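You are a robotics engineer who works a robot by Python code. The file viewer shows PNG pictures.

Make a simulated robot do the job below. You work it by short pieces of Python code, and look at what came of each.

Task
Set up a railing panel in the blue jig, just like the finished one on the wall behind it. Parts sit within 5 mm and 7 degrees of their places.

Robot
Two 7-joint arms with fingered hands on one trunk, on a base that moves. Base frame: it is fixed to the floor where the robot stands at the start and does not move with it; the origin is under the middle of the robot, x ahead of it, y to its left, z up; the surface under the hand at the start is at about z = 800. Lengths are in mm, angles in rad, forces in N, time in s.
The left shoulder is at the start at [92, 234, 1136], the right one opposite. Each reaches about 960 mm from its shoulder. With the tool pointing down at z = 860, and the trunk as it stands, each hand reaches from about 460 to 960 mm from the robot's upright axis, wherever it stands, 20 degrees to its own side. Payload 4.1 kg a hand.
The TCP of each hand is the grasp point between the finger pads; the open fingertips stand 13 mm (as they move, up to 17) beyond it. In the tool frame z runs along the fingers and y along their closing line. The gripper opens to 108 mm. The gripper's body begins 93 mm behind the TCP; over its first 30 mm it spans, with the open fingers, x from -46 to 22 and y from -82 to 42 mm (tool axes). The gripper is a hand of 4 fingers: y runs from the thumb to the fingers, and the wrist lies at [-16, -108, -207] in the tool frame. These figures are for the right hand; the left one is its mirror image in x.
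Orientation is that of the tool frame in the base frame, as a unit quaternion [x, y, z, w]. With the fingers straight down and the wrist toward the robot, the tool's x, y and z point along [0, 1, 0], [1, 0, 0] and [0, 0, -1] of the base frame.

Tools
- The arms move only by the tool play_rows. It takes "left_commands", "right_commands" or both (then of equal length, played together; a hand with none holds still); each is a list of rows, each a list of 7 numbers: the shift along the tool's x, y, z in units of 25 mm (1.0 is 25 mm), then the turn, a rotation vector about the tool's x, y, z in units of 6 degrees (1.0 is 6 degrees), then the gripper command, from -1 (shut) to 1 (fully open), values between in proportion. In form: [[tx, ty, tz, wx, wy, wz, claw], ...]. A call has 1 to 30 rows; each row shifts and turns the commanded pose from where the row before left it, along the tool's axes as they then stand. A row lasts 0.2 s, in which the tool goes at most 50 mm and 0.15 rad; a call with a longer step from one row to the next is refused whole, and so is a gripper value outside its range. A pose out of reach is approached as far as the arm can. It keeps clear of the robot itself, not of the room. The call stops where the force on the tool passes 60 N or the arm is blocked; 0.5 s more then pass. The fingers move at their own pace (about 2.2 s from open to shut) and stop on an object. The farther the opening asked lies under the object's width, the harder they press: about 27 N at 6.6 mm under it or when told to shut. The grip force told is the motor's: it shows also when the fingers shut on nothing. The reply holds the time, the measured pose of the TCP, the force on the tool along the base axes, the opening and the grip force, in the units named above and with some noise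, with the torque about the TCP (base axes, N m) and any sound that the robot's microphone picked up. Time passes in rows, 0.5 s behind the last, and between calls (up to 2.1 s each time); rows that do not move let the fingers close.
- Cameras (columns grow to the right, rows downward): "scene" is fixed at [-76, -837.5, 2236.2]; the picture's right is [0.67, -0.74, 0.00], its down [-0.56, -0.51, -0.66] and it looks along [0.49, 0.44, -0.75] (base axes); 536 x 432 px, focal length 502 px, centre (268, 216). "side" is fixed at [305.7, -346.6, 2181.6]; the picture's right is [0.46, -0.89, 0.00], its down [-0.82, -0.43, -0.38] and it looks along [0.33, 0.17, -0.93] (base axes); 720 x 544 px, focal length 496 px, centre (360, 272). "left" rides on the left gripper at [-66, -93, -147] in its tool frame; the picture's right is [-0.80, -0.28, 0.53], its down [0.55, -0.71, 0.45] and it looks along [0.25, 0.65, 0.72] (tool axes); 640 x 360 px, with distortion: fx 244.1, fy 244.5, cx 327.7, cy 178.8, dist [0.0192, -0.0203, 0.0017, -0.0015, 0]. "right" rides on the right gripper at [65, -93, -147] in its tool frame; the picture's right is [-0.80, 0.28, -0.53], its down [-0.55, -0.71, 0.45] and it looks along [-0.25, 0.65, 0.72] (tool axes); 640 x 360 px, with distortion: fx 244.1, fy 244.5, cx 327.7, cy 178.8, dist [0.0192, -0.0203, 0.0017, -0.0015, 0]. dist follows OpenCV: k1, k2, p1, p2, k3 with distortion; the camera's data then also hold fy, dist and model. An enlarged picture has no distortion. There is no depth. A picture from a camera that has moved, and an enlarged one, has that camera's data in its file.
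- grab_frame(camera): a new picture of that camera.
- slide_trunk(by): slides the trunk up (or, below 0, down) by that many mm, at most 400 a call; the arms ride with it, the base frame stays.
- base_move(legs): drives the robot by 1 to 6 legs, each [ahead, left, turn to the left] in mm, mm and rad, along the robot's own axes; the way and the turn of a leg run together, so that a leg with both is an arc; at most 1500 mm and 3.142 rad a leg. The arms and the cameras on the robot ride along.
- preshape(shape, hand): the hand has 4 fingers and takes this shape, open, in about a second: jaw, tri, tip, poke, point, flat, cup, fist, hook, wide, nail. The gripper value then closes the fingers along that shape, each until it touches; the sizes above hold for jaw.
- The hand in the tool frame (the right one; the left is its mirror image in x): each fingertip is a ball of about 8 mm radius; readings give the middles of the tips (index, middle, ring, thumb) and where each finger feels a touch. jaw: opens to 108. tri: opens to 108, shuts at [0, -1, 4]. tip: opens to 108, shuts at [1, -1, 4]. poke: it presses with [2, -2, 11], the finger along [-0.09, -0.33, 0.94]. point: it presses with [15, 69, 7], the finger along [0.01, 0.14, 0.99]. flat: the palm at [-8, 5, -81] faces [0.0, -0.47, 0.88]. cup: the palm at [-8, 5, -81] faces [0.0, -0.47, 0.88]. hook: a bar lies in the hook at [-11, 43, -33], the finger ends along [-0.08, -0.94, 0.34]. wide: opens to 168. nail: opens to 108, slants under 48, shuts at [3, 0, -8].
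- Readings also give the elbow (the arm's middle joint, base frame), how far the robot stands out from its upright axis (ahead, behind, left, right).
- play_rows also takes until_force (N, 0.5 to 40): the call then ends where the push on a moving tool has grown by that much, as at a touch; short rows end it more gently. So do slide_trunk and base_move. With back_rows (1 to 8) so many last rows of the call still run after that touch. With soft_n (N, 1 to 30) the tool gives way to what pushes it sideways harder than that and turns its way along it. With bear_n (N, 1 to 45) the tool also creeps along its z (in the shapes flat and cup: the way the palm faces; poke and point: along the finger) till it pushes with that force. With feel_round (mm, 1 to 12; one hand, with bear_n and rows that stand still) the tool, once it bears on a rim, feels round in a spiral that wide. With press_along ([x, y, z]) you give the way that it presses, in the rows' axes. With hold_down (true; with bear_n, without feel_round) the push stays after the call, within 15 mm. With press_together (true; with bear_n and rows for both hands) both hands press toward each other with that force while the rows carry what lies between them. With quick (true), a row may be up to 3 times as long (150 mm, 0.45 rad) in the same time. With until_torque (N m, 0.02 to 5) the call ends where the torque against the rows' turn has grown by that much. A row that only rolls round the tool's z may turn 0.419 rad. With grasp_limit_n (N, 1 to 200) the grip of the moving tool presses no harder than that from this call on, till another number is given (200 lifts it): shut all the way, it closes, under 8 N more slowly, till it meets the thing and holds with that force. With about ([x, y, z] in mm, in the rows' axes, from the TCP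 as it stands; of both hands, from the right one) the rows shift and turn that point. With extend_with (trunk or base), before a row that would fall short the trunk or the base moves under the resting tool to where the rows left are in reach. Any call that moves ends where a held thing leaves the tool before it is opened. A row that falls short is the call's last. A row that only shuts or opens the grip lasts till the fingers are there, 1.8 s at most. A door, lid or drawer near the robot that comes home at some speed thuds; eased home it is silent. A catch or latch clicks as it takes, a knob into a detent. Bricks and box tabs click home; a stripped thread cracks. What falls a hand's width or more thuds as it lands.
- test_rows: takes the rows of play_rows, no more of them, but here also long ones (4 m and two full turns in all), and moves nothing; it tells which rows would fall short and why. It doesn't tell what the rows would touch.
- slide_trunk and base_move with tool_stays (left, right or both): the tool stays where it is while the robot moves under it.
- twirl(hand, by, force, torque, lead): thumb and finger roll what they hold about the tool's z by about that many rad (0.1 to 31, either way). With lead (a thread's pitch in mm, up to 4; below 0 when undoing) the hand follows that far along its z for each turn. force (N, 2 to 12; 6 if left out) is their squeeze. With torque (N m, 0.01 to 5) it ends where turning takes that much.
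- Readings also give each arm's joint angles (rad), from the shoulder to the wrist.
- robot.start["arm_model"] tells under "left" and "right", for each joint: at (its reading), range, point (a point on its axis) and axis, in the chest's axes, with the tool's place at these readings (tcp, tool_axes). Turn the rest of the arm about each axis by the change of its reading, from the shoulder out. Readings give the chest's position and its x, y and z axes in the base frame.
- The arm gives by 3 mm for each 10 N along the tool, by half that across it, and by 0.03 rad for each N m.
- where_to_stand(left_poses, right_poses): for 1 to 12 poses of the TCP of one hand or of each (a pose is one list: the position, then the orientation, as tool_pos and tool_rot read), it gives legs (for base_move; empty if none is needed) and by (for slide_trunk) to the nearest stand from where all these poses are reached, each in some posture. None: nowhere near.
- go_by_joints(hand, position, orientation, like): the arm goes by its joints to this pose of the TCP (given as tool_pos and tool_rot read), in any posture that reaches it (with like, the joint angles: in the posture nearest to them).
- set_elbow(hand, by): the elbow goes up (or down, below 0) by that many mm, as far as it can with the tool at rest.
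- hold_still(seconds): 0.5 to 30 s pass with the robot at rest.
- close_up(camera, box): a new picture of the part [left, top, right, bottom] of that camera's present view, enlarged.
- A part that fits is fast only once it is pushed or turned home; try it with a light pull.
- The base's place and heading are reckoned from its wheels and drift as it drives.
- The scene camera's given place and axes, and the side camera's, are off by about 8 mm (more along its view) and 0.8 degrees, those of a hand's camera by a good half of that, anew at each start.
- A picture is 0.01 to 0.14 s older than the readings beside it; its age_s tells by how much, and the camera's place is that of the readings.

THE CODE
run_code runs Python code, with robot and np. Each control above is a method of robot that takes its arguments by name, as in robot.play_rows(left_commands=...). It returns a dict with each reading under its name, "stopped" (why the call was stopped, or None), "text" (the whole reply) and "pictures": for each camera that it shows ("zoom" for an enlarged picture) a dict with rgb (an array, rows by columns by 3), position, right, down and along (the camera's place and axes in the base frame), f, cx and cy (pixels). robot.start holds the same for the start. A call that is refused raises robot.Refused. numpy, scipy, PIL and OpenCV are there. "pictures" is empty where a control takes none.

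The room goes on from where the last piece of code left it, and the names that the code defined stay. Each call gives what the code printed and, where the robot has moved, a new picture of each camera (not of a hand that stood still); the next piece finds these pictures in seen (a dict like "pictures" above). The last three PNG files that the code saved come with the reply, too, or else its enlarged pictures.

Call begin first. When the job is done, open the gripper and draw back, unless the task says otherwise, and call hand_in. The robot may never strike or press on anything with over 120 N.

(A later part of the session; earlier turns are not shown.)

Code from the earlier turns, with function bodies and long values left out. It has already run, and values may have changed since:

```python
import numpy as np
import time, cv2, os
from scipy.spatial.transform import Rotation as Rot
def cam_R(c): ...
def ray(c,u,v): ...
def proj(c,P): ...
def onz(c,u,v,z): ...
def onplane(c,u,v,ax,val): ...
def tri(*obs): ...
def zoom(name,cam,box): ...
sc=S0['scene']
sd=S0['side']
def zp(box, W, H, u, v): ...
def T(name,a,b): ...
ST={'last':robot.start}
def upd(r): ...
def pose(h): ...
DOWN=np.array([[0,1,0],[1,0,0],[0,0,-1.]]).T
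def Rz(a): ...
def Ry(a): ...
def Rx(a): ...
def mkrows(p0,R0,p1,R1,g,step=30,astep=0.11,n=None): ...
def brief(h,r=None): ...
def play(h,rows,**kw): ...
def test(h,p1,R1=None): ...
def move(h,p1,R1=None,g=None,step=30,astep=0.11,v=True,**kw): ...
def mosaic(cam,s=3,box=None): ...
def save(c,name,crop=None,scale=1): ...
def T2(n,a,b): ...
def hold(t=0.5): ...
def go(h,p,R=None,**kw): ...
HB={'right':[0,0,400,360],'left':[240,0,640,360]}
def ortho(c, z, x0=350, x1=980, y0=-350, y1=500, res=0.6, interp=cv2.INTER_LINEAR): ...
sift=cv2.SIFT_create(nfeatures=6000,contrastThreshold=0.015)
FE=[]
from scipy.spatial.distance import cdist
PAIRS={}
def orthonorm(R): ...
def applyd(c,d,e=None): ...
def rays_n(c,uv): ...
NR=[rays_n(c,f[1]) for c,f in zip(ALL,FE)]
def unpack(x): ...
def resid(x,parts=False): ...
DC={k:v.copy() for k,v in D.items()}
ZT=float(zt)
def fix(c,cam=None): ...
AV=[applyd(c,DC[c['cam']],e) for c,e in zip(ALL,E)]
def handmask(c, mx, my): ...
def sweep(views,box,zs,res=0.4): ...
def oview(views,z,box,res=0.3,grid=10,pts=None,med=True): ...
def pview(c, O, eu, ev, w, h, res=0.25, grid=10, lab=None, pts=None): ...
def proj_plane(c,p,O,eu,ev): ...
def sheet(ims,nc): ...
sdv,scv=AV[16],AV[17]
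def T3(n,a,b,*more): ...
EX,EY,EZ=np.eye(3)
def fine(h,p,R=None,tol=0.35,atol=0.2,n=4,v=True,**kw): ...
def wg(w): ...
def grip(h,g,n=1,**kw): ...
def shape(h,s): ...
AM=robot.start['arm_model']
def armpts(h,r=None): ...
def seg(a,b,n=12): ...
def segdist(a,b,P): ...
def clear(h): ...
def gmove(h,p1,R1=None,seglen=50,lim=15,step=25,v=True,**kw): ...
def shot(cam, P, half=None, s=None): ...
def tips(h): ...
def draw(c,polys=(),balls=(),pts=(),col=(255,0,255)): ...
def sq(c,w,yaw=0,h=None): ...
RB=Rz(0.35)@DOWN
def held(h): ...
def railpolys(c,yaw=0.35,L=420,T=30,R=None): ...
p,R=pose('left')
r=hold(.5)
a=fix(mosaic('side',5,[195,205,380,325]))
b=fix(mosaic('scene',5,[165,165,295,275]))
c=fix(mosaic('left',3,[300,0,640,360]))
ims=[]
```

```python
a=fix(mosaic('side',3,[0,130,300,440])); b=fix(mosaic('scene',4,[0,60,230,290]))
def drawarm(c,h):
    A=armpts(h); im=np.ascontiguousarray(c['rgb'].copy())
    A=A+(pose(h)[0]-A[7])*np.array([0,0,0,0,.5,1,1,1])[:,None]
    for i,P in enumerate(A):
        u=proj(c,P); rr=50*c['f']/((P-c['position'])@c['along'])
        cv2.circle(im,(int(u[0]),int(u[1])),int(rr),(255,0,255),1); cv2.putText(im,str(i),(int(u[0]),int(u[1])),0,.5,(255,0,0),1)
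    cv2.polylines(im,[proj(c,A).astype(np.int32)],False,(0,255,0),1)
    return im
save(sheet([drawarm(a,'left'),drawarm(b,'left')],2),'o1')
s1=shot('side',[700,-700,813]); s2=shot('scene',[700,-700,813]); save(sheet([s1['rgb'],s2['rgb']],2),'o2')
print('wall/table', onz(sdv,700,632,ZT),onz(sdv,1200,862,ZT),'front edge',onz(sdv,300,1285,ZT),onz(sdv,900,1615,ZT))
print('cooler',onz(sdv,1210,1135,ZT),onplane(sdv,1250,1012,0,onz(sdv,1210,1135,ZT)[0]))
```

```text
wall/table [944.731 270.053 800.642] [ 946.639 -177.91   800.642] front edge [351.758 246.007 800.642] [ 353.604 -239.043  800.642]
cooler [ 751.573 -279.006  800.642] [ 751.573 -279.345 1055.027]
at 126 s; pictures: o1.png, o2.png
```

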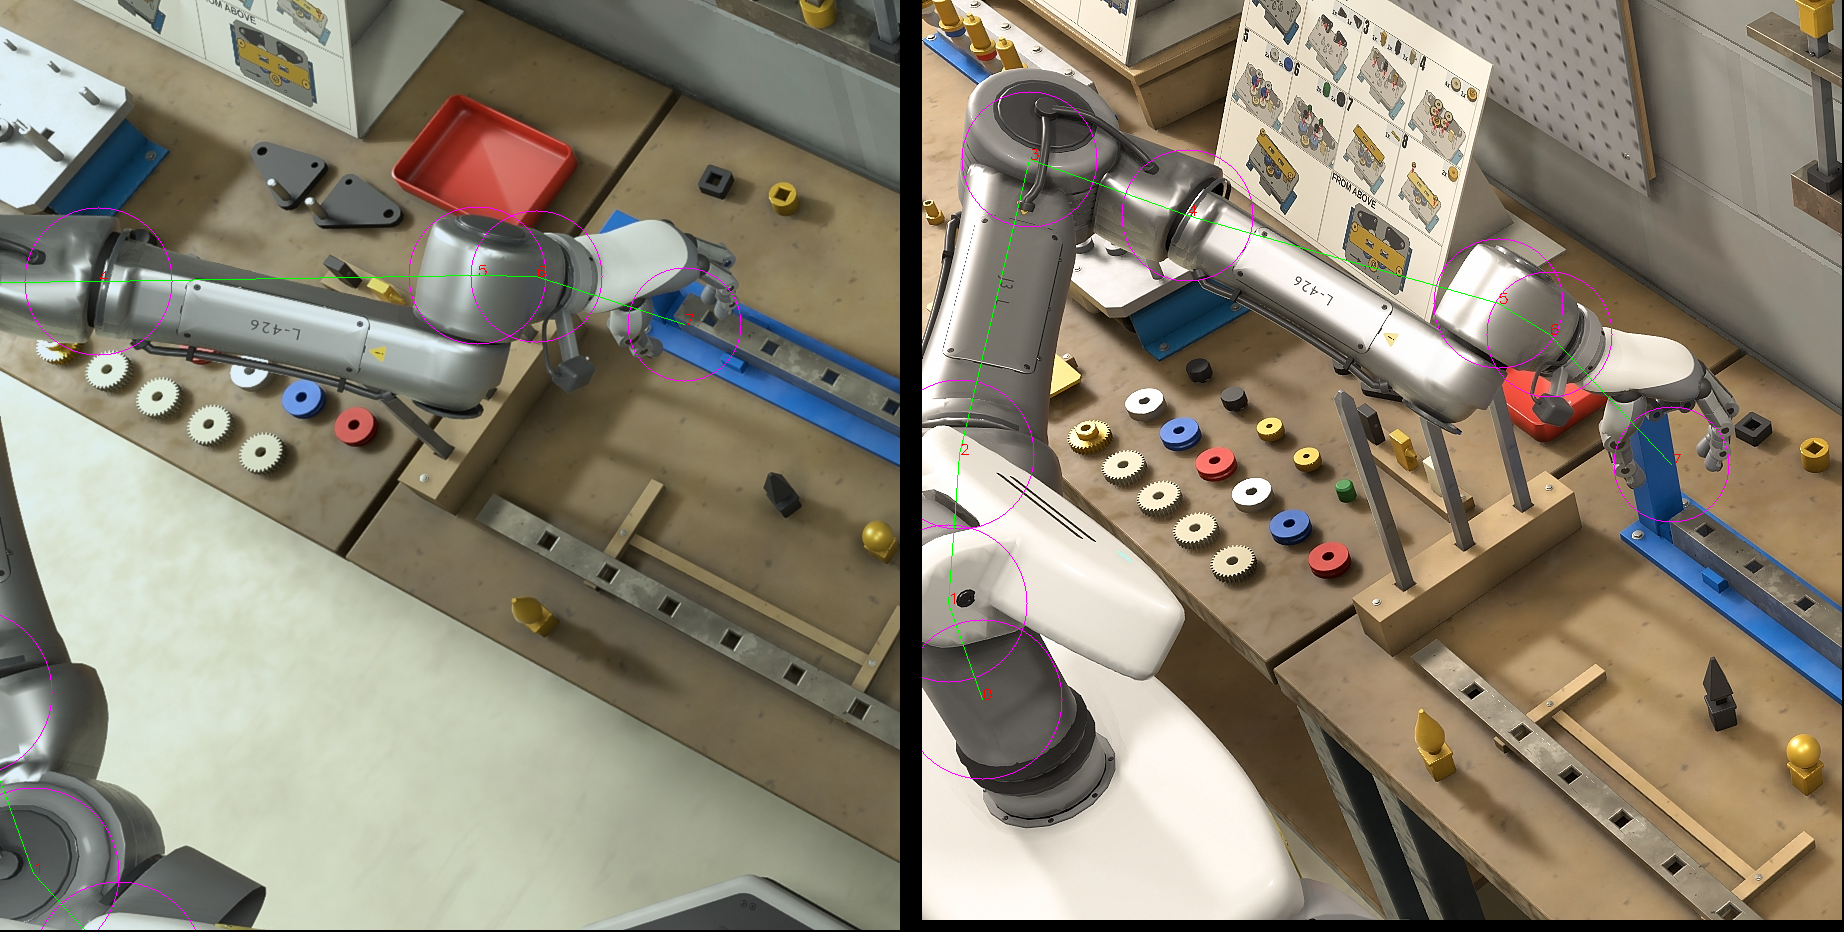

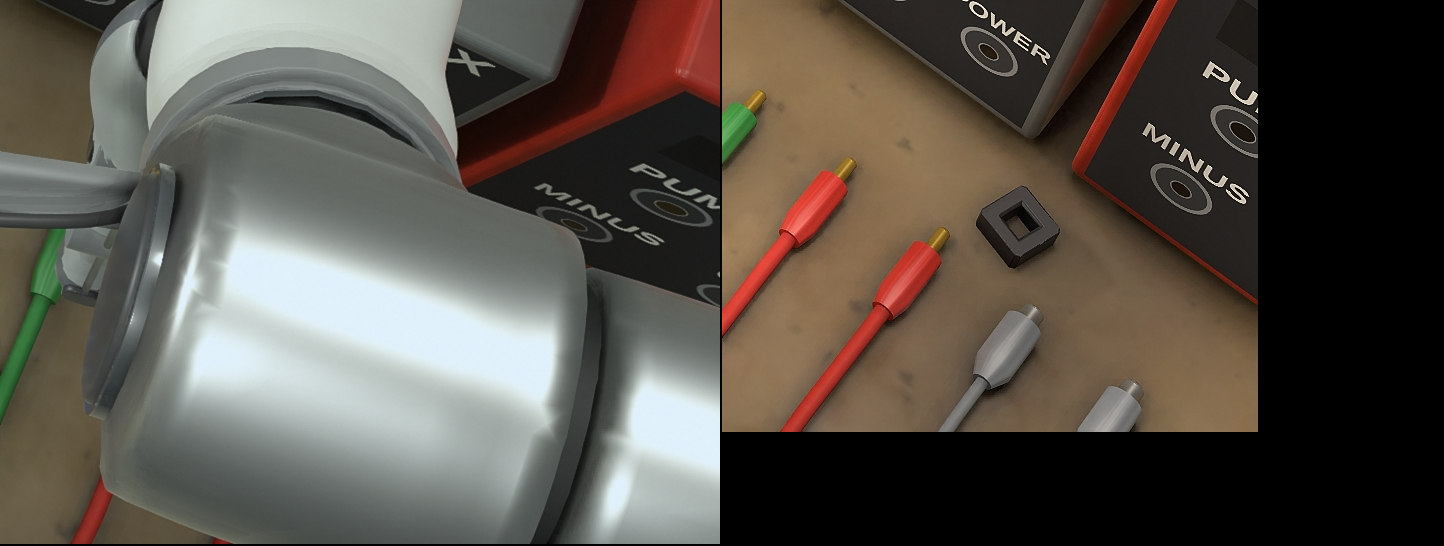

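```python
def rodr(a,q):
    K=np.array([[0,-a[2],a[1]],[a[2],0,-a[0]],[-a[1],a[0],0]]); return np.eye(3)+np.sin(q)*K+(1-np.cos(q))*K@K
AMn={h:dict(at=np.array(m['at']),pt=np.array(m['point']),ax=np.array(m['axis'])/np.linalg.norm(m['axis'],axis=1)[:,None],tcp=np.array(m['tcp']),R=orthonorm(np.array(m['tool_axes']).T),rg=np.array(m['range'])) for h,m in AM.items()}
def chest():
    r=ST['last']; return np.array(r['chest position'],float),orthonorm(np.array(r['chest axes']).T)
def fk(h,q,ch):
    m=AMn[h]; dq=q-m['at']; Rm=ch[1].copy(); t=ch[0].copy(); P=np.zeros((8,3)); X=np.zeros((7,3))
    for i in range(7):
        p=Rm@m['pt'][i]+t; a=Rm@m['ax'][i]; P[i]=p; X[i]=a; Ri=rodr(a,dq[i]); Rm=Ri@Rm; t=Ri@(t-p)+p
    P[7]=Rm@m['tcp']+t
    return P,X,Rm@m['R']
def ik(h,p,R,q0,ch,it=60):
    q=q0.copy(); rg=AMn[h]['rg']
    for k in range(it):
        P,X,Rc=fk(h,q,ch); e=np.r_[(p-P[7])/300,Rot.from_matrix(R@Rc.T).as_rotvec()]
        if np.linalg.norm(e)<2e-3: return q,True
        J=np.vstack([np.cross(X,P[7]-P[:7]).T/300,X.T])
        dq=J.T@np.linalg.solve(J@J.T+2e-3*np.eye(6),e)
        sat=((q<=rg[:,0]+.021)&(dq<0))|((q>=rg[:,1]-.021)&(dq>0))
        if sat.any(): J[:,sat]=0; dq=J.T@np.linalg.solve(J@J.T+2e-3*np.eye(6),e)
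        dq*=min(1,0.4/(np.abs(dq).max()+1e-9)); q=np.clip(q+dq,rg[:,0]+.02,rg[:,1]-.02)
    return q,False
SG={'left':1,'right':1}
def caps(a,b,r0,r1=None,n=None):
    r1=r0 if r1 is None else r1; n=n or max(2,int(np.linalg.norm(b-a)/(0.5*min(r0,r1)))+1)
    t=np.linspace(0,1,n)[:,None]; return np.c_[a+(b-a)*t,r0+(r1-r0)*t]
def handsph(h,w=40,shp='tri'):
    A=np.array; o=w/2+8; S=[]
    S+=[caps(A([-16,-75,-163.]),A([-14,-45,-130.]),34,32)]
    for x in(0,-28): S+=[caps(A([x,-40,-125.]),A([x,12,-92.]),24,22)]
    fx={'tri':[9,-10],'tip':[0],'jaw':[9,-10,-28],'nail':[0]}[shp]
    for x in fx: S+=[caps(A([x,15,-85.]),A([x,max(o+8,36),-42.]),12),caps(A([x,max(o+8,36),-42.]),A([x,o+4,-15.]),11),caps(A([x,o+4,-15.]),A([x,o,4.]),10,8)]
    for x in [-10,-28]:
        if x not in fx: S+=[caps(A([x,15,-85.]),A([x,30,-45.]),12),caps(A([x,30,-45.]),A([x,0,-45.]),11)]
    S+=[caps(A([0,-38,-95.]),A([0,-max(o+2,36),-50.]),22,18),caps(A([0,-max(o+2,36),-50.]),A([0,-o-3,-18.]),14,12),caps(A([0,-o-3,-18.]),A([0,-o,3.]),11,8)]
    S+=[caps(A([65,-93,-147.]),A([64,-95,-152.]),20),caps(A([60,-93,-150.]),A([10,-80,-165.]),10)]
    S=np.vstack(S)
    if h=='left': S[:,0]*=-1
    return S
def spheres(h,q,ch,p,R,w=40,shp='tri'):
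    P,X,Rc=fk(h,q,ch); P=P+(p-P[7])*np.array([0,0,0,0,.5,1,1,1])[:,None]; a6=X[5]*SG[h]
    S=[('upper',caps(P[1],P[3],55,50)),('elbow',caps(P[3]-X[3]*28,P[3]+X[3]*28,52)),('fore',caps(P[3],P[4],48)),('fore',caps(P[4]+a6*8,P[5]+a6*70,42,38)),('wrist',caps(P[5]-a6*15,P[5]+a6*68,44)),('wrist',caps(P[5],P[6],42,38))]
    H=handsph(h,w,shp); S.append(('hand',np.c_[H[:,:3]@R.T+p,H[:,3]]))
    return np.vstack([s for n,s in S]),sum([[n]*len(s) for n,s in S],[])
def curq(h): return np.array(ST['last'][h+'_joint angles'],float)
SHP={'left':'tri','right':'jaw'}
def drawsph(c,h):
    im=np.ascontiguousarray(c['rgb'].copy()); p,R=pose(h); S,N=spheres(h,curq(h),chest(),p,R,ST['last'][h+'_width'],SHP[h]); m=np.zeros(im.shape[:2],np.uint8)
    for s in S:
        u=proj(c,s[:3]); d=(s[:3]-c['position'])@c['along']; cv2.circle(m,(int(u[0]),int(u[1])),int(s[3]*c['f']/d),255,-1)
    cs,_=cv2.findContours(m,cv2.RETR_LIST,cv2.CHAIN_APPROX_NONE); cv2.drawContours(im,cs,-1,(255,0,255),1); return im
for h in SG: print(h,fk(h,curq(h),chest())[1][5])
SG['left']=1 if fk('left',curq('left'),chest())[1][5][2]<0 else -1
SG['right']=1 if fk('right',curq('right'),chest())[1][5][1]<0 else -1
print(SG)
c=fix(mosaic('side',3,[400,300,680,544]))
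save(sheet([drawsph(a,'left')[100:500],drawsph(b,'left')[50:550],drawsph(c,'right')[:500]],2),'o1')
print(onz(s2,1017-722,220,813.5), onz(sdv if False else fix(sd,'side'),549,396,813.5))
```

```text
left [-0.82  -0.047 -0.57 ]
right [-0.126  0.987 -0.103]
{'left': 1, 'right': -1}
[ 707.007 -711.085  813.5  ] [ 708.457 -707.967  813.5  ]
at 126 s; pictures: o1.png
```

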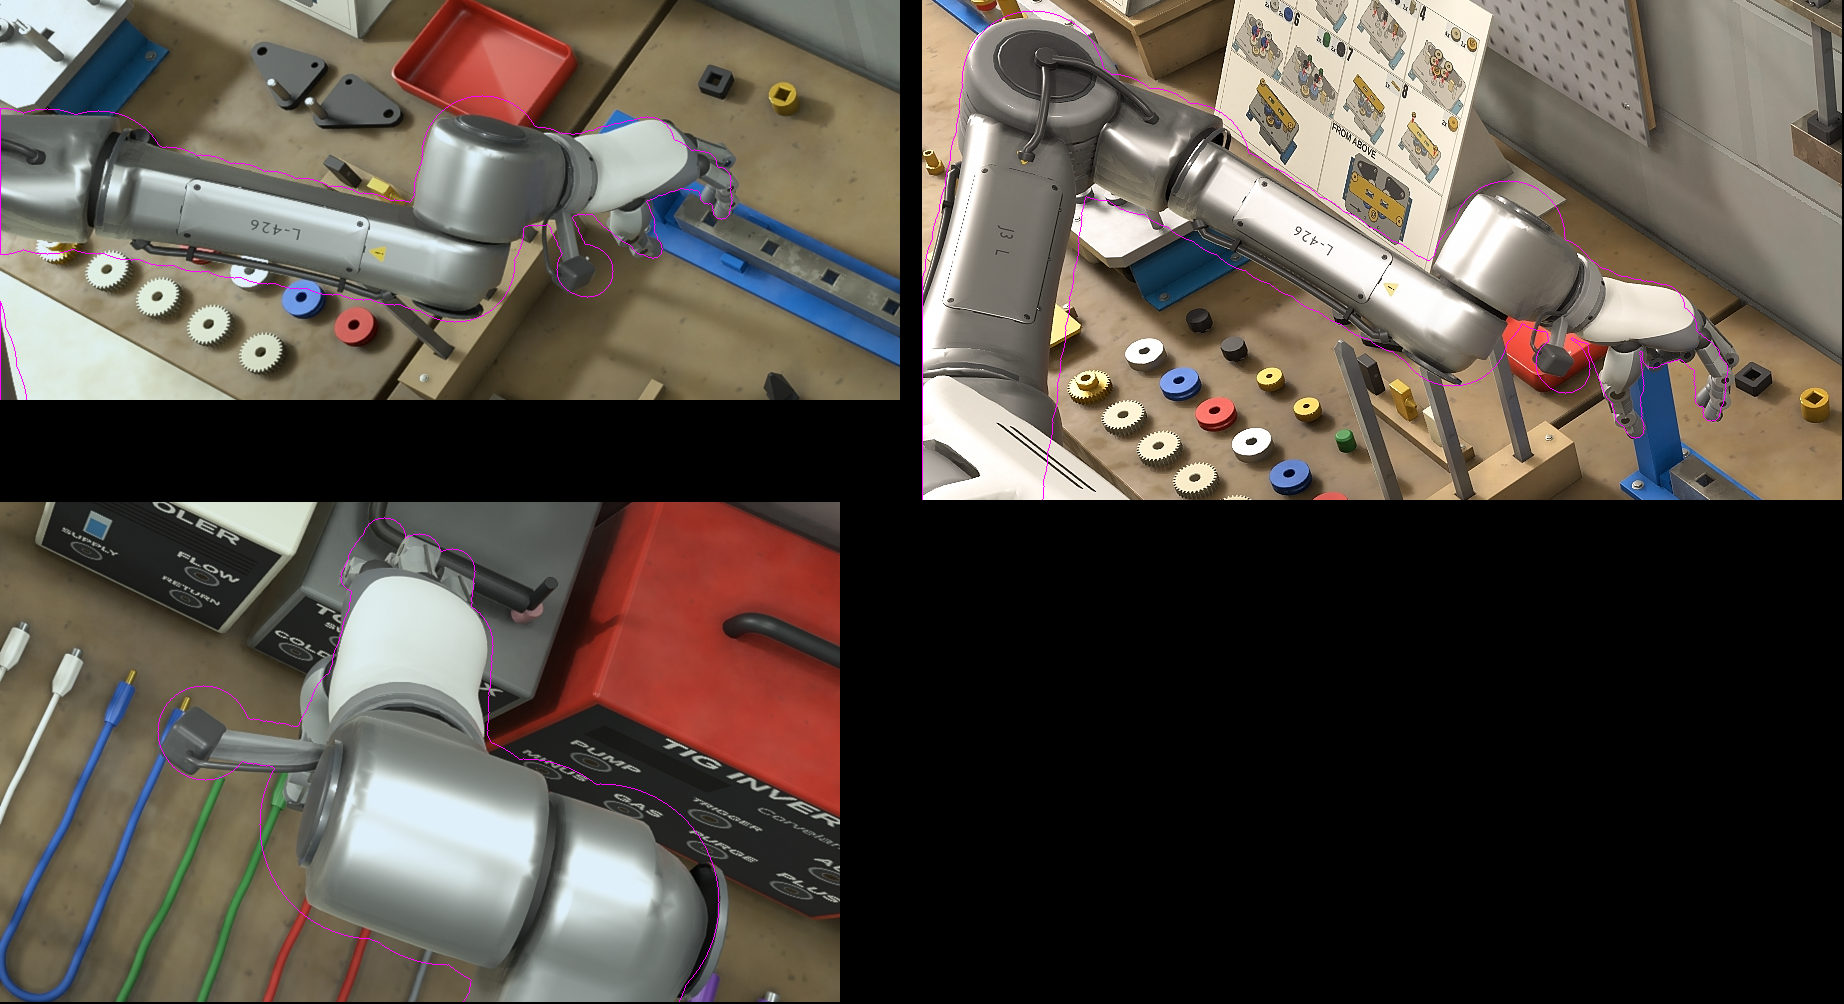

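```python
FP={}
FP['spear1']=T3('spear1 tip',(590,1031),(470,777)); FP['ball1']=T3('ball1',(731,1116),(562,871)); FP['flame1']=T3('flame1',(245,1198),(179,829))
FP['ball2']=T3('ball2',(972,868),(806,748)); FP['spear2']=T3('spear2',(1132,1088),(881,906)); FP['flame2']=T3('flame2',(1069,1557),(723,1221))
def seeing(P,views=AV):
    o=[]
    for k,c in enumerate(views):
        u=proj(c,P); H,W=c['rgb'].shape[:2]
        if 30<u[0]<W-30 and 30<u[1]<H-30 and handmask(c,np.array([u[0]]),np.array([u[1]]))[0]: o.append((np.linalg.norm(P-c['position'])/c['f'],k))
    return [k for d,k in sorted(o)]
ims=[]
for n,P in FP.items():
    ks=seeing(P); print(n,ks)
    for k in (ks+ks)[:3]: ims.append(pview(AV[k],[P[0],P[1],ZT],-EY,EX,60,60,0.2,10,'%s %d'%(n[0]+n[-1],k),pts=[[P[0],P[1],ZT]]))
save(sheet(ims,6),'o1')
sdf_=fix(sd,'side'); scf_=fix(sc,'scene')
print('torch', onz(sdf_,488,348,ZT),onz(sdf_,555,380,ZT), 'inv',onz(sdf_,561,382,ZT))
print(tri((sdf_,509,324),(scf_,384,279)),tri((sdf_,609,329),(scf_,457,312)))
print(onplane(sdf_,509,324,0,752),onplane(sdf_,589,365,0,752),onplane(scf_,457,312,0,752),onplane(scf_,384,279,0,752))
```

```text
spear1 tip [589.4 133.2 890.9] [1.3, 1.3]
ball1 [591.8  24.9 849.2] [0.3, 0.3]
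flame1 [380.6 277.8 885.4] [0.2, 0.2]
ball2 [841.2 -36.  850.1] [0.4, 0.4]
spear2 [ 728.7 -221.2  889.3] [0.2, 0.2]
flame2 [ 430.7 -323.7  888.1] [0.1, 0.1]
spear1 [3, 10, 9, 2, 13, 12, 6, 5, 4, 14, 11, 8, 1, 16, 15, 17]
ball1 [6, 2, 10, 3, 9, 4, 14, 12, 11, 13, 1, 16, 0, 8, 17]
flame1 [11, 8, 16, 17]
ball2 [10, 3, 16, 9, 12, 13, 1, 0, 17, 8, 7, 15]
spear2 [0, 16, 14, 12, 17, 13, 8]
flame2 [16, 17]
torch [ 759.153 -512.721  800.642] [ 761.332 -711.382  800.642] inv [ 763.789 -727.919  800.642]
(array([ 767.873, -508.967, 1007.316]), [3.6, 3.6]) (array([ 859.991, -726.533,  979.753]), [26.2, 26.2])
[ 752.    -504.339 1055.525] [ 752.    -707.008 1039.385] [ 752.    -726.376 1089.91 ] [ 752.    -512.133 1025.418]
at 126 s; pictures: o1.png
```

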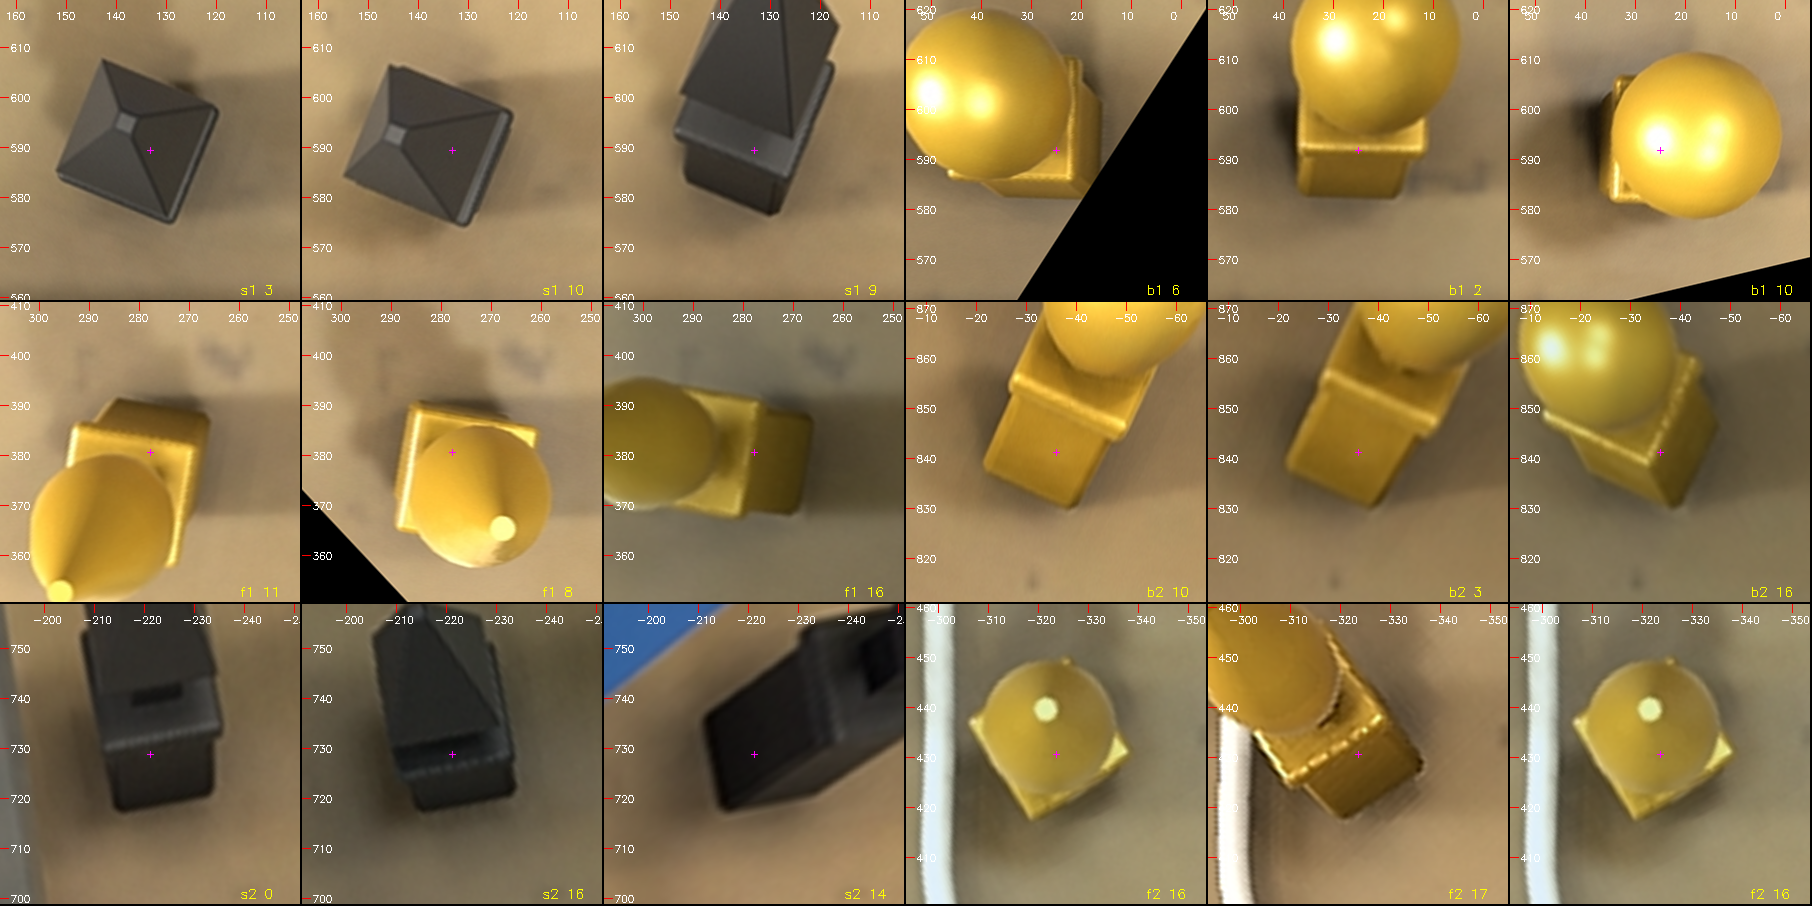

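```python
def bx(c,w,z1,z0=800): return (c[0]-w/2,c[0]+w/2,c[1]-w/2,c[1]+w/2,z0,z1)
ENV={'table':(352,1000,-2000,2000,700,800.6),'wall':(945,1100,-2000,2000,0,3000),'cooler':(751,945,-487,-279,800,1057),'cap':(780,850,-415,-350,800,1080),'torch':(758,945,-712,-510,800,1030),'torchh':(780,910,-700,-530,800,1090),
'inv':(762,945,-1250,-727,800,1095),'invh':(810,890,-1100,-800,800,1160),'model':(890,945,-130,371,1100,1457),'postL':(695,731,346,376,800,969),'postR':(698,734,-140,-109,800,969),'jig':(675,756,-143,380,800,811),'brail':(699,730,-92,328,800,844),
'rackL':(430,667,420,463,800,851),'rackR':(433,667,-227,-184,800,851),'pLn':bx((472,441),16,1090),'pLm':bx((542,441),16,1022),'pLf':bx((612,442),16,1057),'pRn':bx((478,-206),16,1057),'pRm':bx((549,-205),16,1020),'pRf':bx((627,-205),16,1090),
'trail':(431,462,-111,389,800,821),'tray':(700,850,490,660,800,835),'sign':(600,945,720,1100,800,1150),'peg':(860,945,520,1500,1050,2000)}
FIN={'spear1':([589.6,133.5],-23,890),'ball1':([591.8,24.9],0,864),'flame1':([380.4,277.8],-9,888),'ball2':([841.2,-36],-27,864),'spear2':([728.7,-222],9,890),'flame2':([430.7,-323.7],38,888)}
for n,(c_,y_,z_) in FIN.items(): ENV[n]=bx(c_,30,z_)
COL={'b1':([864.7,395.3],7,13),'g1':([879.1,317.1],5,21),'g2':([906.6,-28.8],44,21),'b2':([845.7,-167.8],-41,13),'b3':([405.5,-179.8],9,13),'b4':([707,-710],0,13)}
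for n,(c_,y_,h_) in COL.items(): ENV[n]=bx(c_,34,800.6+h_)
def envdist(S,N,skip=()):
    K=[k for k in ENV if k not in skip]; B=np.array([ENV[k] for k in K],float); lo=B[:,0::2]; hi=B[:,1::2]
    d=np.maximum(lo[None]-S[:,None,:3],S[:,None,:3]-hi[None]); dist=np.linalg.norm(np.maximum(d,0),axis=2)+np.minimum(d.max(2),0)-S[:,3:4]
    i,j=np.unravel_index(dist.argmin(),dist.shape); return (round(float(dist[i,j]),1),N[i],K[j])
SKIP=set()
def clear(h,skip=()):
    p,R=pose(h); S,N=spheres(h,curq(h),chest(),p,R,ST['last'][h+'_width'],ST['last'][h+'_shape']); return envdist(S,N,set(skip)|SKIP)
def selfmotion(h,p,R,q0,ch,st=0.2,n=14):
    q,ok=ik(h,p,R,q0,ch,100)
    if not ok: return []
    out=[q]; rg=AMn[h]['rg']
    for sg in(1,-1):
        qq=q.copy(); prev=None
        for k in range(n):
            P,X,Rc=fk(h,qq,ch); J=np.vstack([np.cross(X,P[7]-P[:7]).T/300,X.T]); v=np.linalg.svd(J)[2][-1]
            v=v*sg*np.sign(v[2]+1e-9) if prev is None else v*np.sign(v@prev); prev=v
            qn=qq+st*v
            if (qn<rg[:,0]).any() or (qn>rg[:,1]).any(): break
            qq,ok=ik(h,p,R,qn,ch,10)
            if not ok: break
            out.append(qq)
    return out
Q0={'left':np.array([1.3,0.85,-1.7,1.8,0.6,-1.0,1.6]),'right':np.array([1.3,0.85,-1.7,1.8,-0.6,1.0,-2.9])}
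Q1={h:np.array(AM[h]['at']) for h in AM}
def TR(yaw,ty=0,tx=0): return Rz(yaw)@DOWN@Ry(ty)@Rx(tx)
def chz(z,dx=0,dy=0): return (np.array([4.+dx,dy,z]),Ry(-0.2))
def best(h,p,R,ch,w=45,shp='tri',skip=(),seeds=None):
    p=np.array(p,float); b=None
    for s in seeds or [Q0[h],Q1[h]]:
        for q in selfmotion(h,p,R,s,ch):
            S,N=spheres(h,q,ch,p,R,w,shp); d=envdist(S,N,skip)
            if b is None or d[0]>b[0][0]: b=(d,q)
        if b: break
    return b
def handonly(h,p,R,w,shp,skip):
    H=handsph(h,w,shp); S=np.c_[H[:,:3]@R.T+np.array(p),H[:,3]]; return envdist(S,['hand']*len(S),skip)
t0=time.time()
def search(n,p,yaws,hands,tys=(0,-15,15),zs=(1050,1150,1270),dxy=((0,0),),w=45,txs=(0,),shp='tri',top=4):
    res=[]
    for h in hands:
        for yaw in yaws:
            for ty in tys:
              for tx in txs:
                R=TR(yaw,ty,tx)
                if handonly(h,p,R,w,shp,(n,'table'))[0]<2: continue
                bb=None
                for z in zs:
                    for dx,dy in dxy:
                        b=best(h,p,R,chz(z,dx,dy),w,shp,(n,'table'))
                        if b and (bb is None or b[0][0]>bb[0][0]): bb=(b[0],h,yaw,ty,tx,z,dx,dy,b[1].round(2))
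                if bb: res.append(bb)
    res.sort(key=lambda x:-x[0][0]); print(n)
    for x in res[:top]: print('   ',*x)
    return res
for n,hs in [('b1',['left']),('g1',['left']),('g2',['left','right']),('b2',['left','right']),('b3',['right']),('b4',['right'])]:
    c_,y_,h_=COL[n]
    yaws=[y_-90,y_,y_+90] if n[0]=='b' else [-90,-60,-30,0,30,60,90]
    search(n,[*c_,814],yaws,hs)
print(time.time()-t0)
```

```text
b1
    (19.5, 'elbow', 'pLn') left 7 -15 0 1150 0 0 [ 1.47  0.67 -2.24  0.58  2.82 -0.47 -0.08]
    (17.1, 'hand', 'g1') left 97 -15 0 1050 0 0 [ 1.4   0.52 -1.46  0.56  1.02 -1.48  2.19]
    (13.1, 'wrist', 'postL') left 7 15 0 1150 0 0 [ 1.04  0.23  0.23  0.61 -0.23 -1.04  0.06]
    (10.3, 'fore', 'postL') left 7 0 0 1150 0 0 [ 1.03  0.3   0.25  0.65  0.08 -1.07  0.01]
g1
    (20.1, 'hand', 'b1') left 60 0 0 1050 0 0 [ 1.47  0.48 -1.61  0.61  1.17 -1.31  1.6 ]
    (18.4, 'hand', 'b1') left 90 -15 0 1050 0 0 [ 1.43  0.42 -1.47  0.57  1.01 -1.47  2.17]
    (18.2, 'wrist', 'postL') left -30 15 0 1150 0 0 [ 1.    0.4  -0.3   0.79  0.62 -1.02 -0.42]
    (16.6, 'hand', 'b1') left 60 -15 0 1050 0 0 [ 1.17  0.59 -0.93  0.99  0.56 -1.4   1.72]
g2
b2
    (0.5, 'fore', 'pRf') right -41 0 0 1150 0 0 [ 1.64  0.3  -2.47  0.54 -1.1   0.86 -1.81]
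b3
    (8.6, 'hand', 'rackR') right 99 -15 0 1050 0 0 [ 2.26  1.11 -2.55  2.38 -2.79 -0.1  -2.3 ]
    (5.1, 'hand', 'rackR') right -81 15 0 1050 0 0 [ 2.05  0.62 -2.1   2.32 -1.65  1.41  0.33]
b4
    (6.3, 'hand', 'torch') right -90 15 0 1050 0 0 [ 1.49  1.24 -2.03  0.76 -1.58  0.92 -1.5 ]
7.598998546600342
at 126 s; pictures: none, as the robot has not moved
```

```python
b=fix(mosaic('scene',4,[60,210,330,432])); a=fix(mosaic('side',3,[130,380,420,544]))
def lines(c):
    im=np.ascontiguousarray(c['rgb'].copy())
    for x in (290,350,410):
        for z,col in ((0,(255,0,255)),):
            P=np.array([[x,y,z] for y in range(-600,900,50)]); u=proj(c,P); cv2.polylines(im,[u.astype(np.int32)],False,col,1)
    return im
save(sheet([lines(b),lines(a)],2)[:,:1960],'o1')
print(onz(scv,212,1165,0),onz(scv,262,1210,0))
```

```text
[379.312 529.397   0.   ] [383.478 433.726   0.   ]
at 126 s; pictures: o1.png
```

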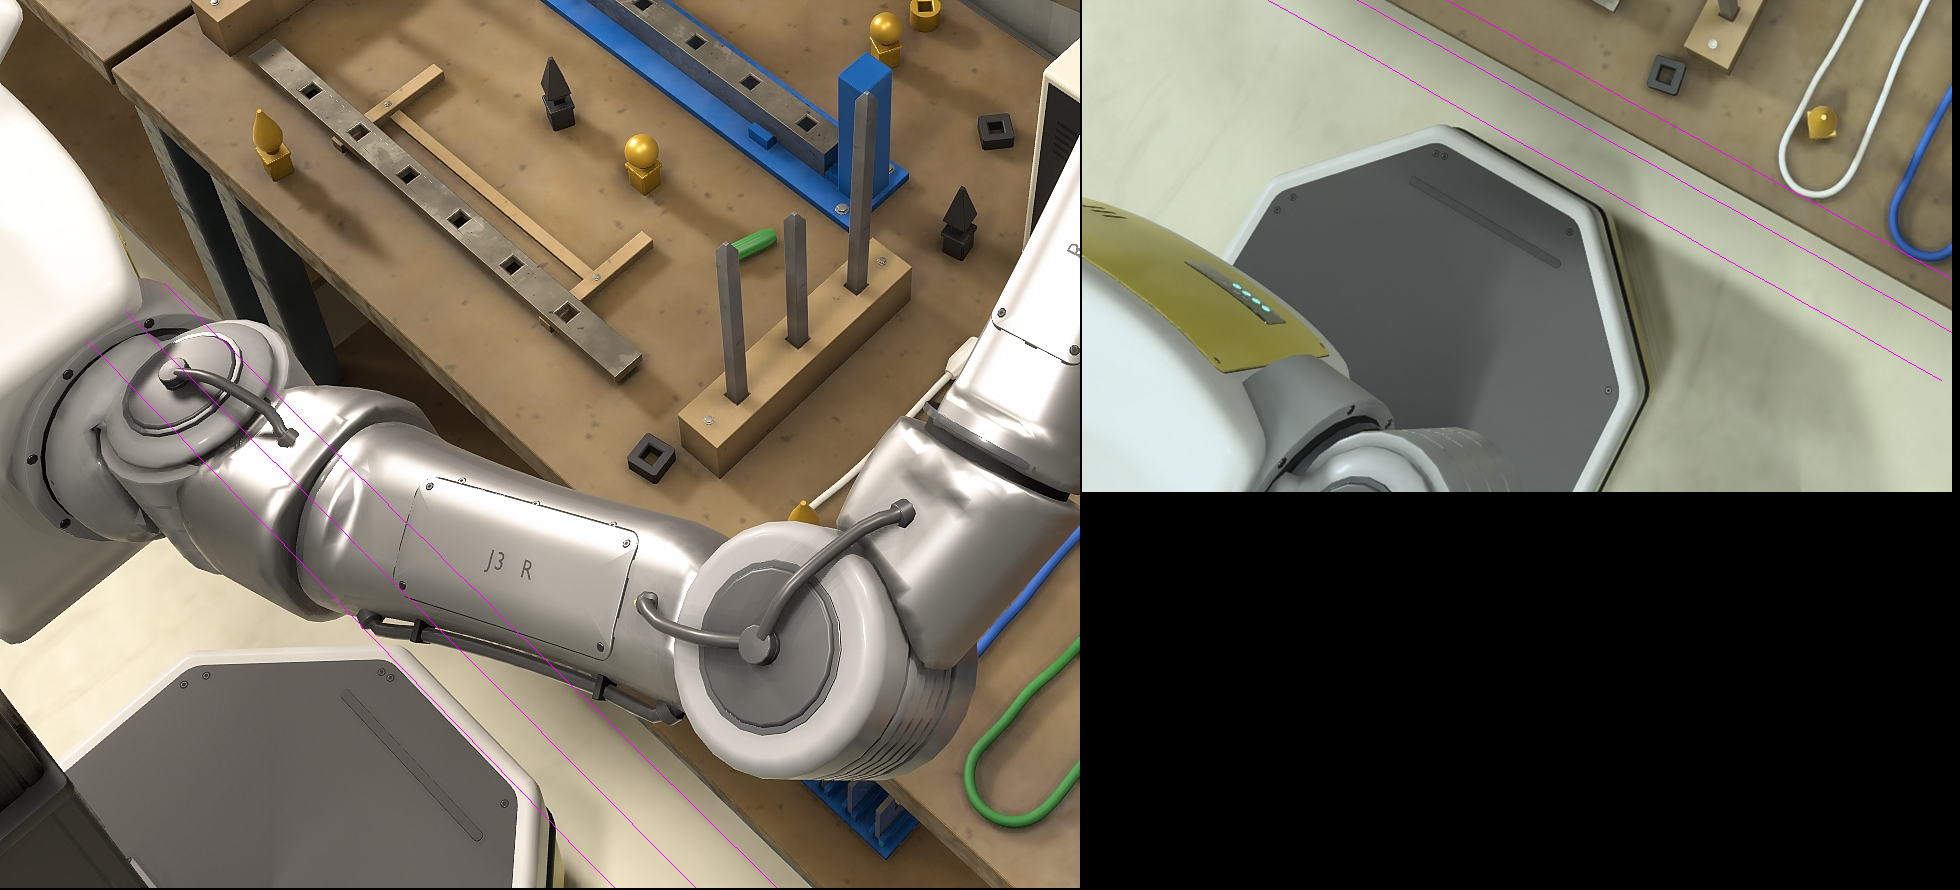

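```python
t0=time.time()
DXY=[(55,dy) for dy in (-450,-300,-150,0,150,300)]
for n,hs in [('b1',['left','right']),('g1',['left','right']),('g2',['left','right']),('b2',['left','right'])]:
    c_,y_,h_=COL[n]
    yaws=[y_-90,y_,y_+90] if n[0]=='b' else [-90,-45,0,45,90]
    for shp in ('tri','tip'):
        print(shp,end=' ')
        search(n,[*c_,814],yaws,hs,tys=(0,-12,12) if shp=='tri' else (0,-25,25),zs=(1080,1200),dxy=DXY,w=42,shp=shp,top=4)
print(time.time()-t0)
```

```text
tri b1
    (23.7, 'wrist', 'postL') left 7 -12 0 1080 55 -150 [ 1.46  1.01 -1.96  0.73  2.49 -0.6  -0.13]
    (18.2, 'wrist', 'postL') right 7 -12 0 1080 55 300 [ 1.73  0.01 -2.16  0.39 -1.22  0.87 -2.51]
    (16.2, 'hand', 'wall') left 97 -12 0 1080 55 -150 [ 1.28  0.83 -1.47  0.81  1.04 -1.4   2.13]
    (16.0, 'wrist', 'postL') left 7 0 0 1080 55 -150 [ 1.66  0.88 -2.5   0.85  2.72 -0.4  -0.11]
tip b1
    (22.2, 'hand', 'postL') left 7 -25 0 1080 55 -150 [ 1.15  0.75  0.02  0.31  1.03 -1.14 -0.29]
    (19.5, 'wrist', 'postL') left 7 25 0 1080 55 -150 [ 1.    0.94 -0.95  1.1   0.66 -1.09  0.48]
    (17.8, 'hand', 'g1') left 97 -25 0 1080 55 -300 [ 1.19  0.87 -1.45  0.5   1.03 -0.99  2.01]
    (17.8, 'hand', 'g1') right 97 -25 0 1080 55 300 [ 1.81  0.05 -2.52  0.53 -2.67 -0.75 -1.82]
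tri g1
    (22.6, 'hand', 'b1') left 45 -12 0 1080 55 -300 [ 1.29  1.03 -1.65  0.8   1.45 -0.68  1.11]
    (21.4, 'hand', 'wall') left 45 0 0 1080 55 -300 [ 1.31  0.89 -1.66  0.6   1.41 -0.84  0.98]
    (16.9, 'hand', 'wall') left 0 0 0 1080 55 -150 [ 1.47  1.04 -1.86  1.12  1.67 -0.52  0.47]
    (16.9, 'hand', 'wall') left 0 12 0 1080 55 -300 [ 1.35  0.93 -1.74  0.58  1.91 -0.63 -0.15]
tip g1
    (27.7, 'hand', 'wall') left 45 0 0 1080 55 -300 [ 1.31  0.89 -1.66  0.6   1.41 -0.84  0.98]
    (21.6, 'hand', 'b1') left -90 25 0 1080 55 300 [ 1.79  0.4  -2.55  1.05  0.79  0.51  0.75]
    (20.5, 'hand', 'b1') left 90 -25 0 1080 55 -300 [ 1.18  0.98 -1.43  0.9   0.89 -1.09  2.18]
    (20.5, 'hand', 'b1') right 90 -25 0 1080 55 300 [ 1.84  0.2  -2.49  0.72 -2.7  -0.63 -1.85]
tri g2
tip g2
    (12.7, 'hand', 'ball2') left -90 25 0 1080 55 -300 [ 1.54  0.68 -2.5   0.66  0.5   0.94  0.77]
    (9.0, 'hand', 'ball2') right 90 -25 0 1080 55 0 [ 1.75  0.22 -2.49  0.52 -2.74 -0.77 -1.84]
tri b2
    (27.0, 'wrist', 'postR') right -41 -12 0 1080 55 150 [ 1.79  0.62 -2.42  0.91 -1.33  0.95 -1.87]
    (3.7, 'wrist', 'postR') right -41 0 0 1080 55 300 [ 1.67  0.96 -2.28  0.93 -1.4   0.7  -2.03]
    (0.3, 'wrist', 'postR') left -41 12 0 1080 55 -450 [ 0.98  0.87 -0.85  1.47  1.1  -1.01 -0.06]
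    (-5.7, 'wrist', 'cooler') right 49 -12 0 1200 55 300 [ 1.4   0.72 -2.47  0.46 -2.76 -0.79 -1.67]
tip b2
    (36.0, 'hand', 'ball2') right -41 -25 0 1200 55 300 [ 1.29  0.59 -1.66  0.33 -1.99  1.08 -2.3 ]
    (35.8, 'wrist', 'wall') left -131 25 0 1080 55 -300 [ 1.44  0.41 -2.48  0.24  0.36  1.52  0.51]
    (24.2, 'hand', 'postR') left -41 -25 0 1080 55 -450 [ 1.32  0.73 -1.19  0.59  2.24 -1.21 -0.62]
    (20.7, 'hand', 'wall') right -131 25 0 1080 55 150 [ 1.27 -0.11  0.99  0.88  1.6   1.7  -1.15]
81.41004776954651
at 126 s; pictures: none, as the robot has not moved
```

```python
# landmarks on the bench
LM=[];LD=[]
for k,c in enumerate(AV):
    cnt=np.zeros(len(FE[k][0]),int)
    for (i,j),(a_,b_) in PAIRS.items():
        if i==k: cnt[a_]+=1
        if j==k: cnt[b_]+=1
    idx=np.where(cnt>=2)[0]; d=NR[k][idx]@cam_R(c).T
    LM.append((c['position']+d*((ZT-c['position'][2])/d[:,2])[:,None])[:,:2]); LD.append(FE[k][2][idx])
LM=np.vstack(LM);LD=np.vstack(LD); print(LM.shape)
ODO=[np.eye(3),np.zeros(3)]
def pose(h):
    r=ST['last']; return ODO[0]@np.array(r[h+'_tool_pos'],float)+ODO[1],ODO[0]@Rot.from_quat(r[h+'_tool_rot']).as_matrix()
def chest():
    r=ST['last']; return ODO[0]@np.array(r['chest position'],float)+ODO[1],ODO[0]@orthonorm(np.array(r['chest axes']).T)
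def fix(c,cam=None):
    cam=cam or c['cam']; o=applyd(c,DC[cam]); o['cam']=cam
    if cam in('left','right'):
        o['position']=ODO[0]@o['position']+ODO[1]
        for k in('right','down','along'): o[k]=ODO[0]@o[k]
    return o
def brief(h,r=None):
    r=r or ST['last']; p,R=pose(h); e=Rot.from_matrix(R@DOWN.T).as_euler('ZXY',degrees=True)
    print(h,p.round(1),'yaw,rx,ry',e.round(1),'F',r[h+'_wrist_force'],'w',r[h+'_width'],'gf',r[h+'_finger_force'],*(['STOP',r['stopped'][:110]] if r.get('stopped') else []))
def feats(c):
    im,m,mx,my=ortho(c,800)
    g=np.log(cv2.cvtColor(im,cv2.COLOR_RGB2GRAY).astype(np.float32)+15)
    g=cv2.GaussianBlur(g,(0,0),1.2); hp=g-cv2.GaussianBlur(g,(0,0),14); g8=np.clip(128+hp*600,0,255).astype(np.uint8)
    kp=sift.detect(g8,cv2.erode(m.astype(np.uint8),np.ones((15,15)))); sp=set(); k2=[]
    for k in kp:
        key=(round(k.pt[0],1),round(k.pt[1],1))
        if key in sp or k.size>25: continue
        sp.add(key); k.angle=0; k2.append(k)
    kp,de=sift.compute(g8,k2); pt=np.array([k.pt for k in kp],np.float32)
    return np.c_[cv2.remap(mx,pt[:,:1],pt[:,1:],cv2.INTER_LINEAR),cv2.remap(my,pt[:,:1],pt[:,1:],cv2.INTER_LINEAR)],de
def match(c,gate=30):
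    uv,de=feats(c); n=rays_n(c,uv); d=n@cam_R(c).T; P=(c['position']+d*((ZT-c['position'][2])/d[:,2])[:,None])[:,:2]
    Dm=np.sqrt(np.maximum((de**2).sum(1)[:,None]+(LD**2).sum(1)[None]-2*de@LD.T,0)); Dm[cdist(P,LM)>gate]=1e4
    j=Dm.argmin(1); ok=Dm[np.arange(len(j)),j]<200
    M,inl=cv2.estimateAffinePartial2D(P[ok],LM[j[ok]],ransacReprojThreshold=1.2,maxIters=5000); inl=inl.ravel()>0
    return n[ok][inl],P[ok][inl],LM[j[ok]][inl]
def loc(h,apply=True,c=None):
    c=c or fix(mosaic(h,2.5,HB[h])); n,P,Q=match(c)
    mp,mq=P.mean(0),Q.mean(0); Hh=(P-mp).T@(Q-mq); th=np.arctan2(Hh[0,1]-Hh[1,0],Hh[0,0]+Hh[1,1]); R=Rz(np.degrees(th)); t=np.r_[mq-R[:2,:2]@mp,0]
    res=np.linalg.norm(P@R[:2,:2].T+t[:2]-Q,axis=1)
    print('loc n',len(P),'shift at',mp.round(0),(mq-mp).round(2),'turn %.2f'%np.degrees(th),'res %.2f'%np.median(res))
    if apply and len(P)>25: ODO[1]=R@ODO[1]+t; ODO[0]=R@ODO[0]
    return c
def predict(h,p1,R1,skip=(),w=None,q=None,p0=None,R0=None):
    if q is None: q=curq(h); p0,R0=pose(h)
    p1=np.array(p1,float); rv=Rot.from_matrix(R0.T@R1).as_rotvec(); n=int(max(np.linalg.norm(p1-p0),np.linalg.norm(rv)*300)/15)+1; ch=chest(); cm=(1e9,); okk=True
    for s in np.linspace(0,1,n+1)[1:]:
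        p=p0+(p1-p0)*s; R=R0@Rot.from_rotvec(rv*s).as_matrix(); q,ok=ik(h,p,R,q,ch,30); okk&=ok
        S,N=spheres(h,q,ch,p,R,w or ST['last'][h+'_width'],ST['last'][h+'_shape']); cm=min(cm,envdist(S,N,set(skip)|SKIP))
    return cm,okk,q
def gmove(h,p1,R1=None,lim=8,step=25,v=True,skip=(),pre=True,**kw):
    p1=np.array(p1,float); p0,R0=pose(h); R1=R0 if R1 is None else R1
    t=test(h,p1,R1)
    if 'every row is in reach' not in t['text']: print('NOT REACH',t['text']); raise RuntimeError('reach')
    c0=clear(h,skip)
    if pre:
        cm,okk,_=predict(h,p1,R1,skip)
        if cm[0]<min(lim,c0[0]-1): raise RuntimeError('predicted %s'%(cm,))
    rv=Rot.from_matrix(R0.T@R1).as_rotvec(); s=0.; L=max(np.linalg.norm(p1-p0),np.linalg.norm(rv)*300,1e-6); cmin=(1e9,)
    while s<1:
        c=clear(h,skip); s=min(1,s+max(min(150,0.8*c[0]),20)/L)
        if (1-s)*L<8: s=1
        r=move(h,p0+(p1-p0)*s,R0@Rot.from_rotvec(rv*s).as_matrix(),v=False,step=step,**kw)
        c=clear(h,skip); cmin=min(cmin,c)
        if r['stopped']: raise RuntimeError('stopped '+str(r['stopped']))
        if c[0]<lim and c[0]<c0[0]-1: brief(h); raise RuntimeError('clearance %s'%(c,))
    if v: brief(h); print('   clear',cmin,'q',curq(h).round(2))
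    return r
def trunk(z):
    r=upd(robot.slide_trunk(by=float(z-chest()[0][2]))); print('trunk',chest()[0],r['stopped']); return r
def base(x,y):
    r=ST['last']; bx_,by_,hd=r['robot x, y, heading']; P=ODO[0]@np.array([bx_,by_,0])+ODO[1]; hd+=np.arctan2(ODO[0][1,0],ODO[0][0,0])
    d=Rz(-np.degrees(hd))@np.array([x-P[0],y-P[1],0])
    r=upd(robot.base_move(legs=[[float(d[0]),float(d[1]),0.]])); print('base',r['robot x, y, heading'],r['stopped']); return r
loc('left',apply=False)
gmove('left',[600,250,1320],DOWN)
gmove('right',[520,-480,1420],DOWN)
trunk(1110)
base(50,-150); print(clear('left'),clear('right')); hold(1)
_=loc('left')
```

```text
(6597, 2)
loc n 290 shift at [776.  54.] [-0.48 -0.63] turn 0.00 res 0.39
left [ 601.1  249.6 1321. ] yaw,rx,ry [-0.2  0.1 -0.1] F [-1.1, 0.0, -0.5] w 50.3 gf 0.1
   clear (191.8, 'hand', 'postL') q [ 2.07  1.43 -1.61  2.15  1.53 -1.24  1.18]
right [ 520.2 -479.9 1419.3] yaw,rx,ry [ 0.1 -0.2  0. ] F [0.0, -0.2, -0.5] w 107.7 gf 0.0
   clear (342.9, 'hand', 'wall') q [ 1.69  1.76 -1.02  1.47 -1.39  1.57 -2.97]
trunk [   4.3   -0.3 1110.3] None
base [47.9, -151.5, -0.008] None
(189.9, 'hand', 'model') (212.9, 'hand', 'inv')
loc n 252 shift at [808.  79.] [ 0.48 -2.45] turn 0.06 res 0.49
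at 137 s; pictures: scene, right, left, side, 408_zoom.png, 409_zoom.png, 410_zoom.png
```

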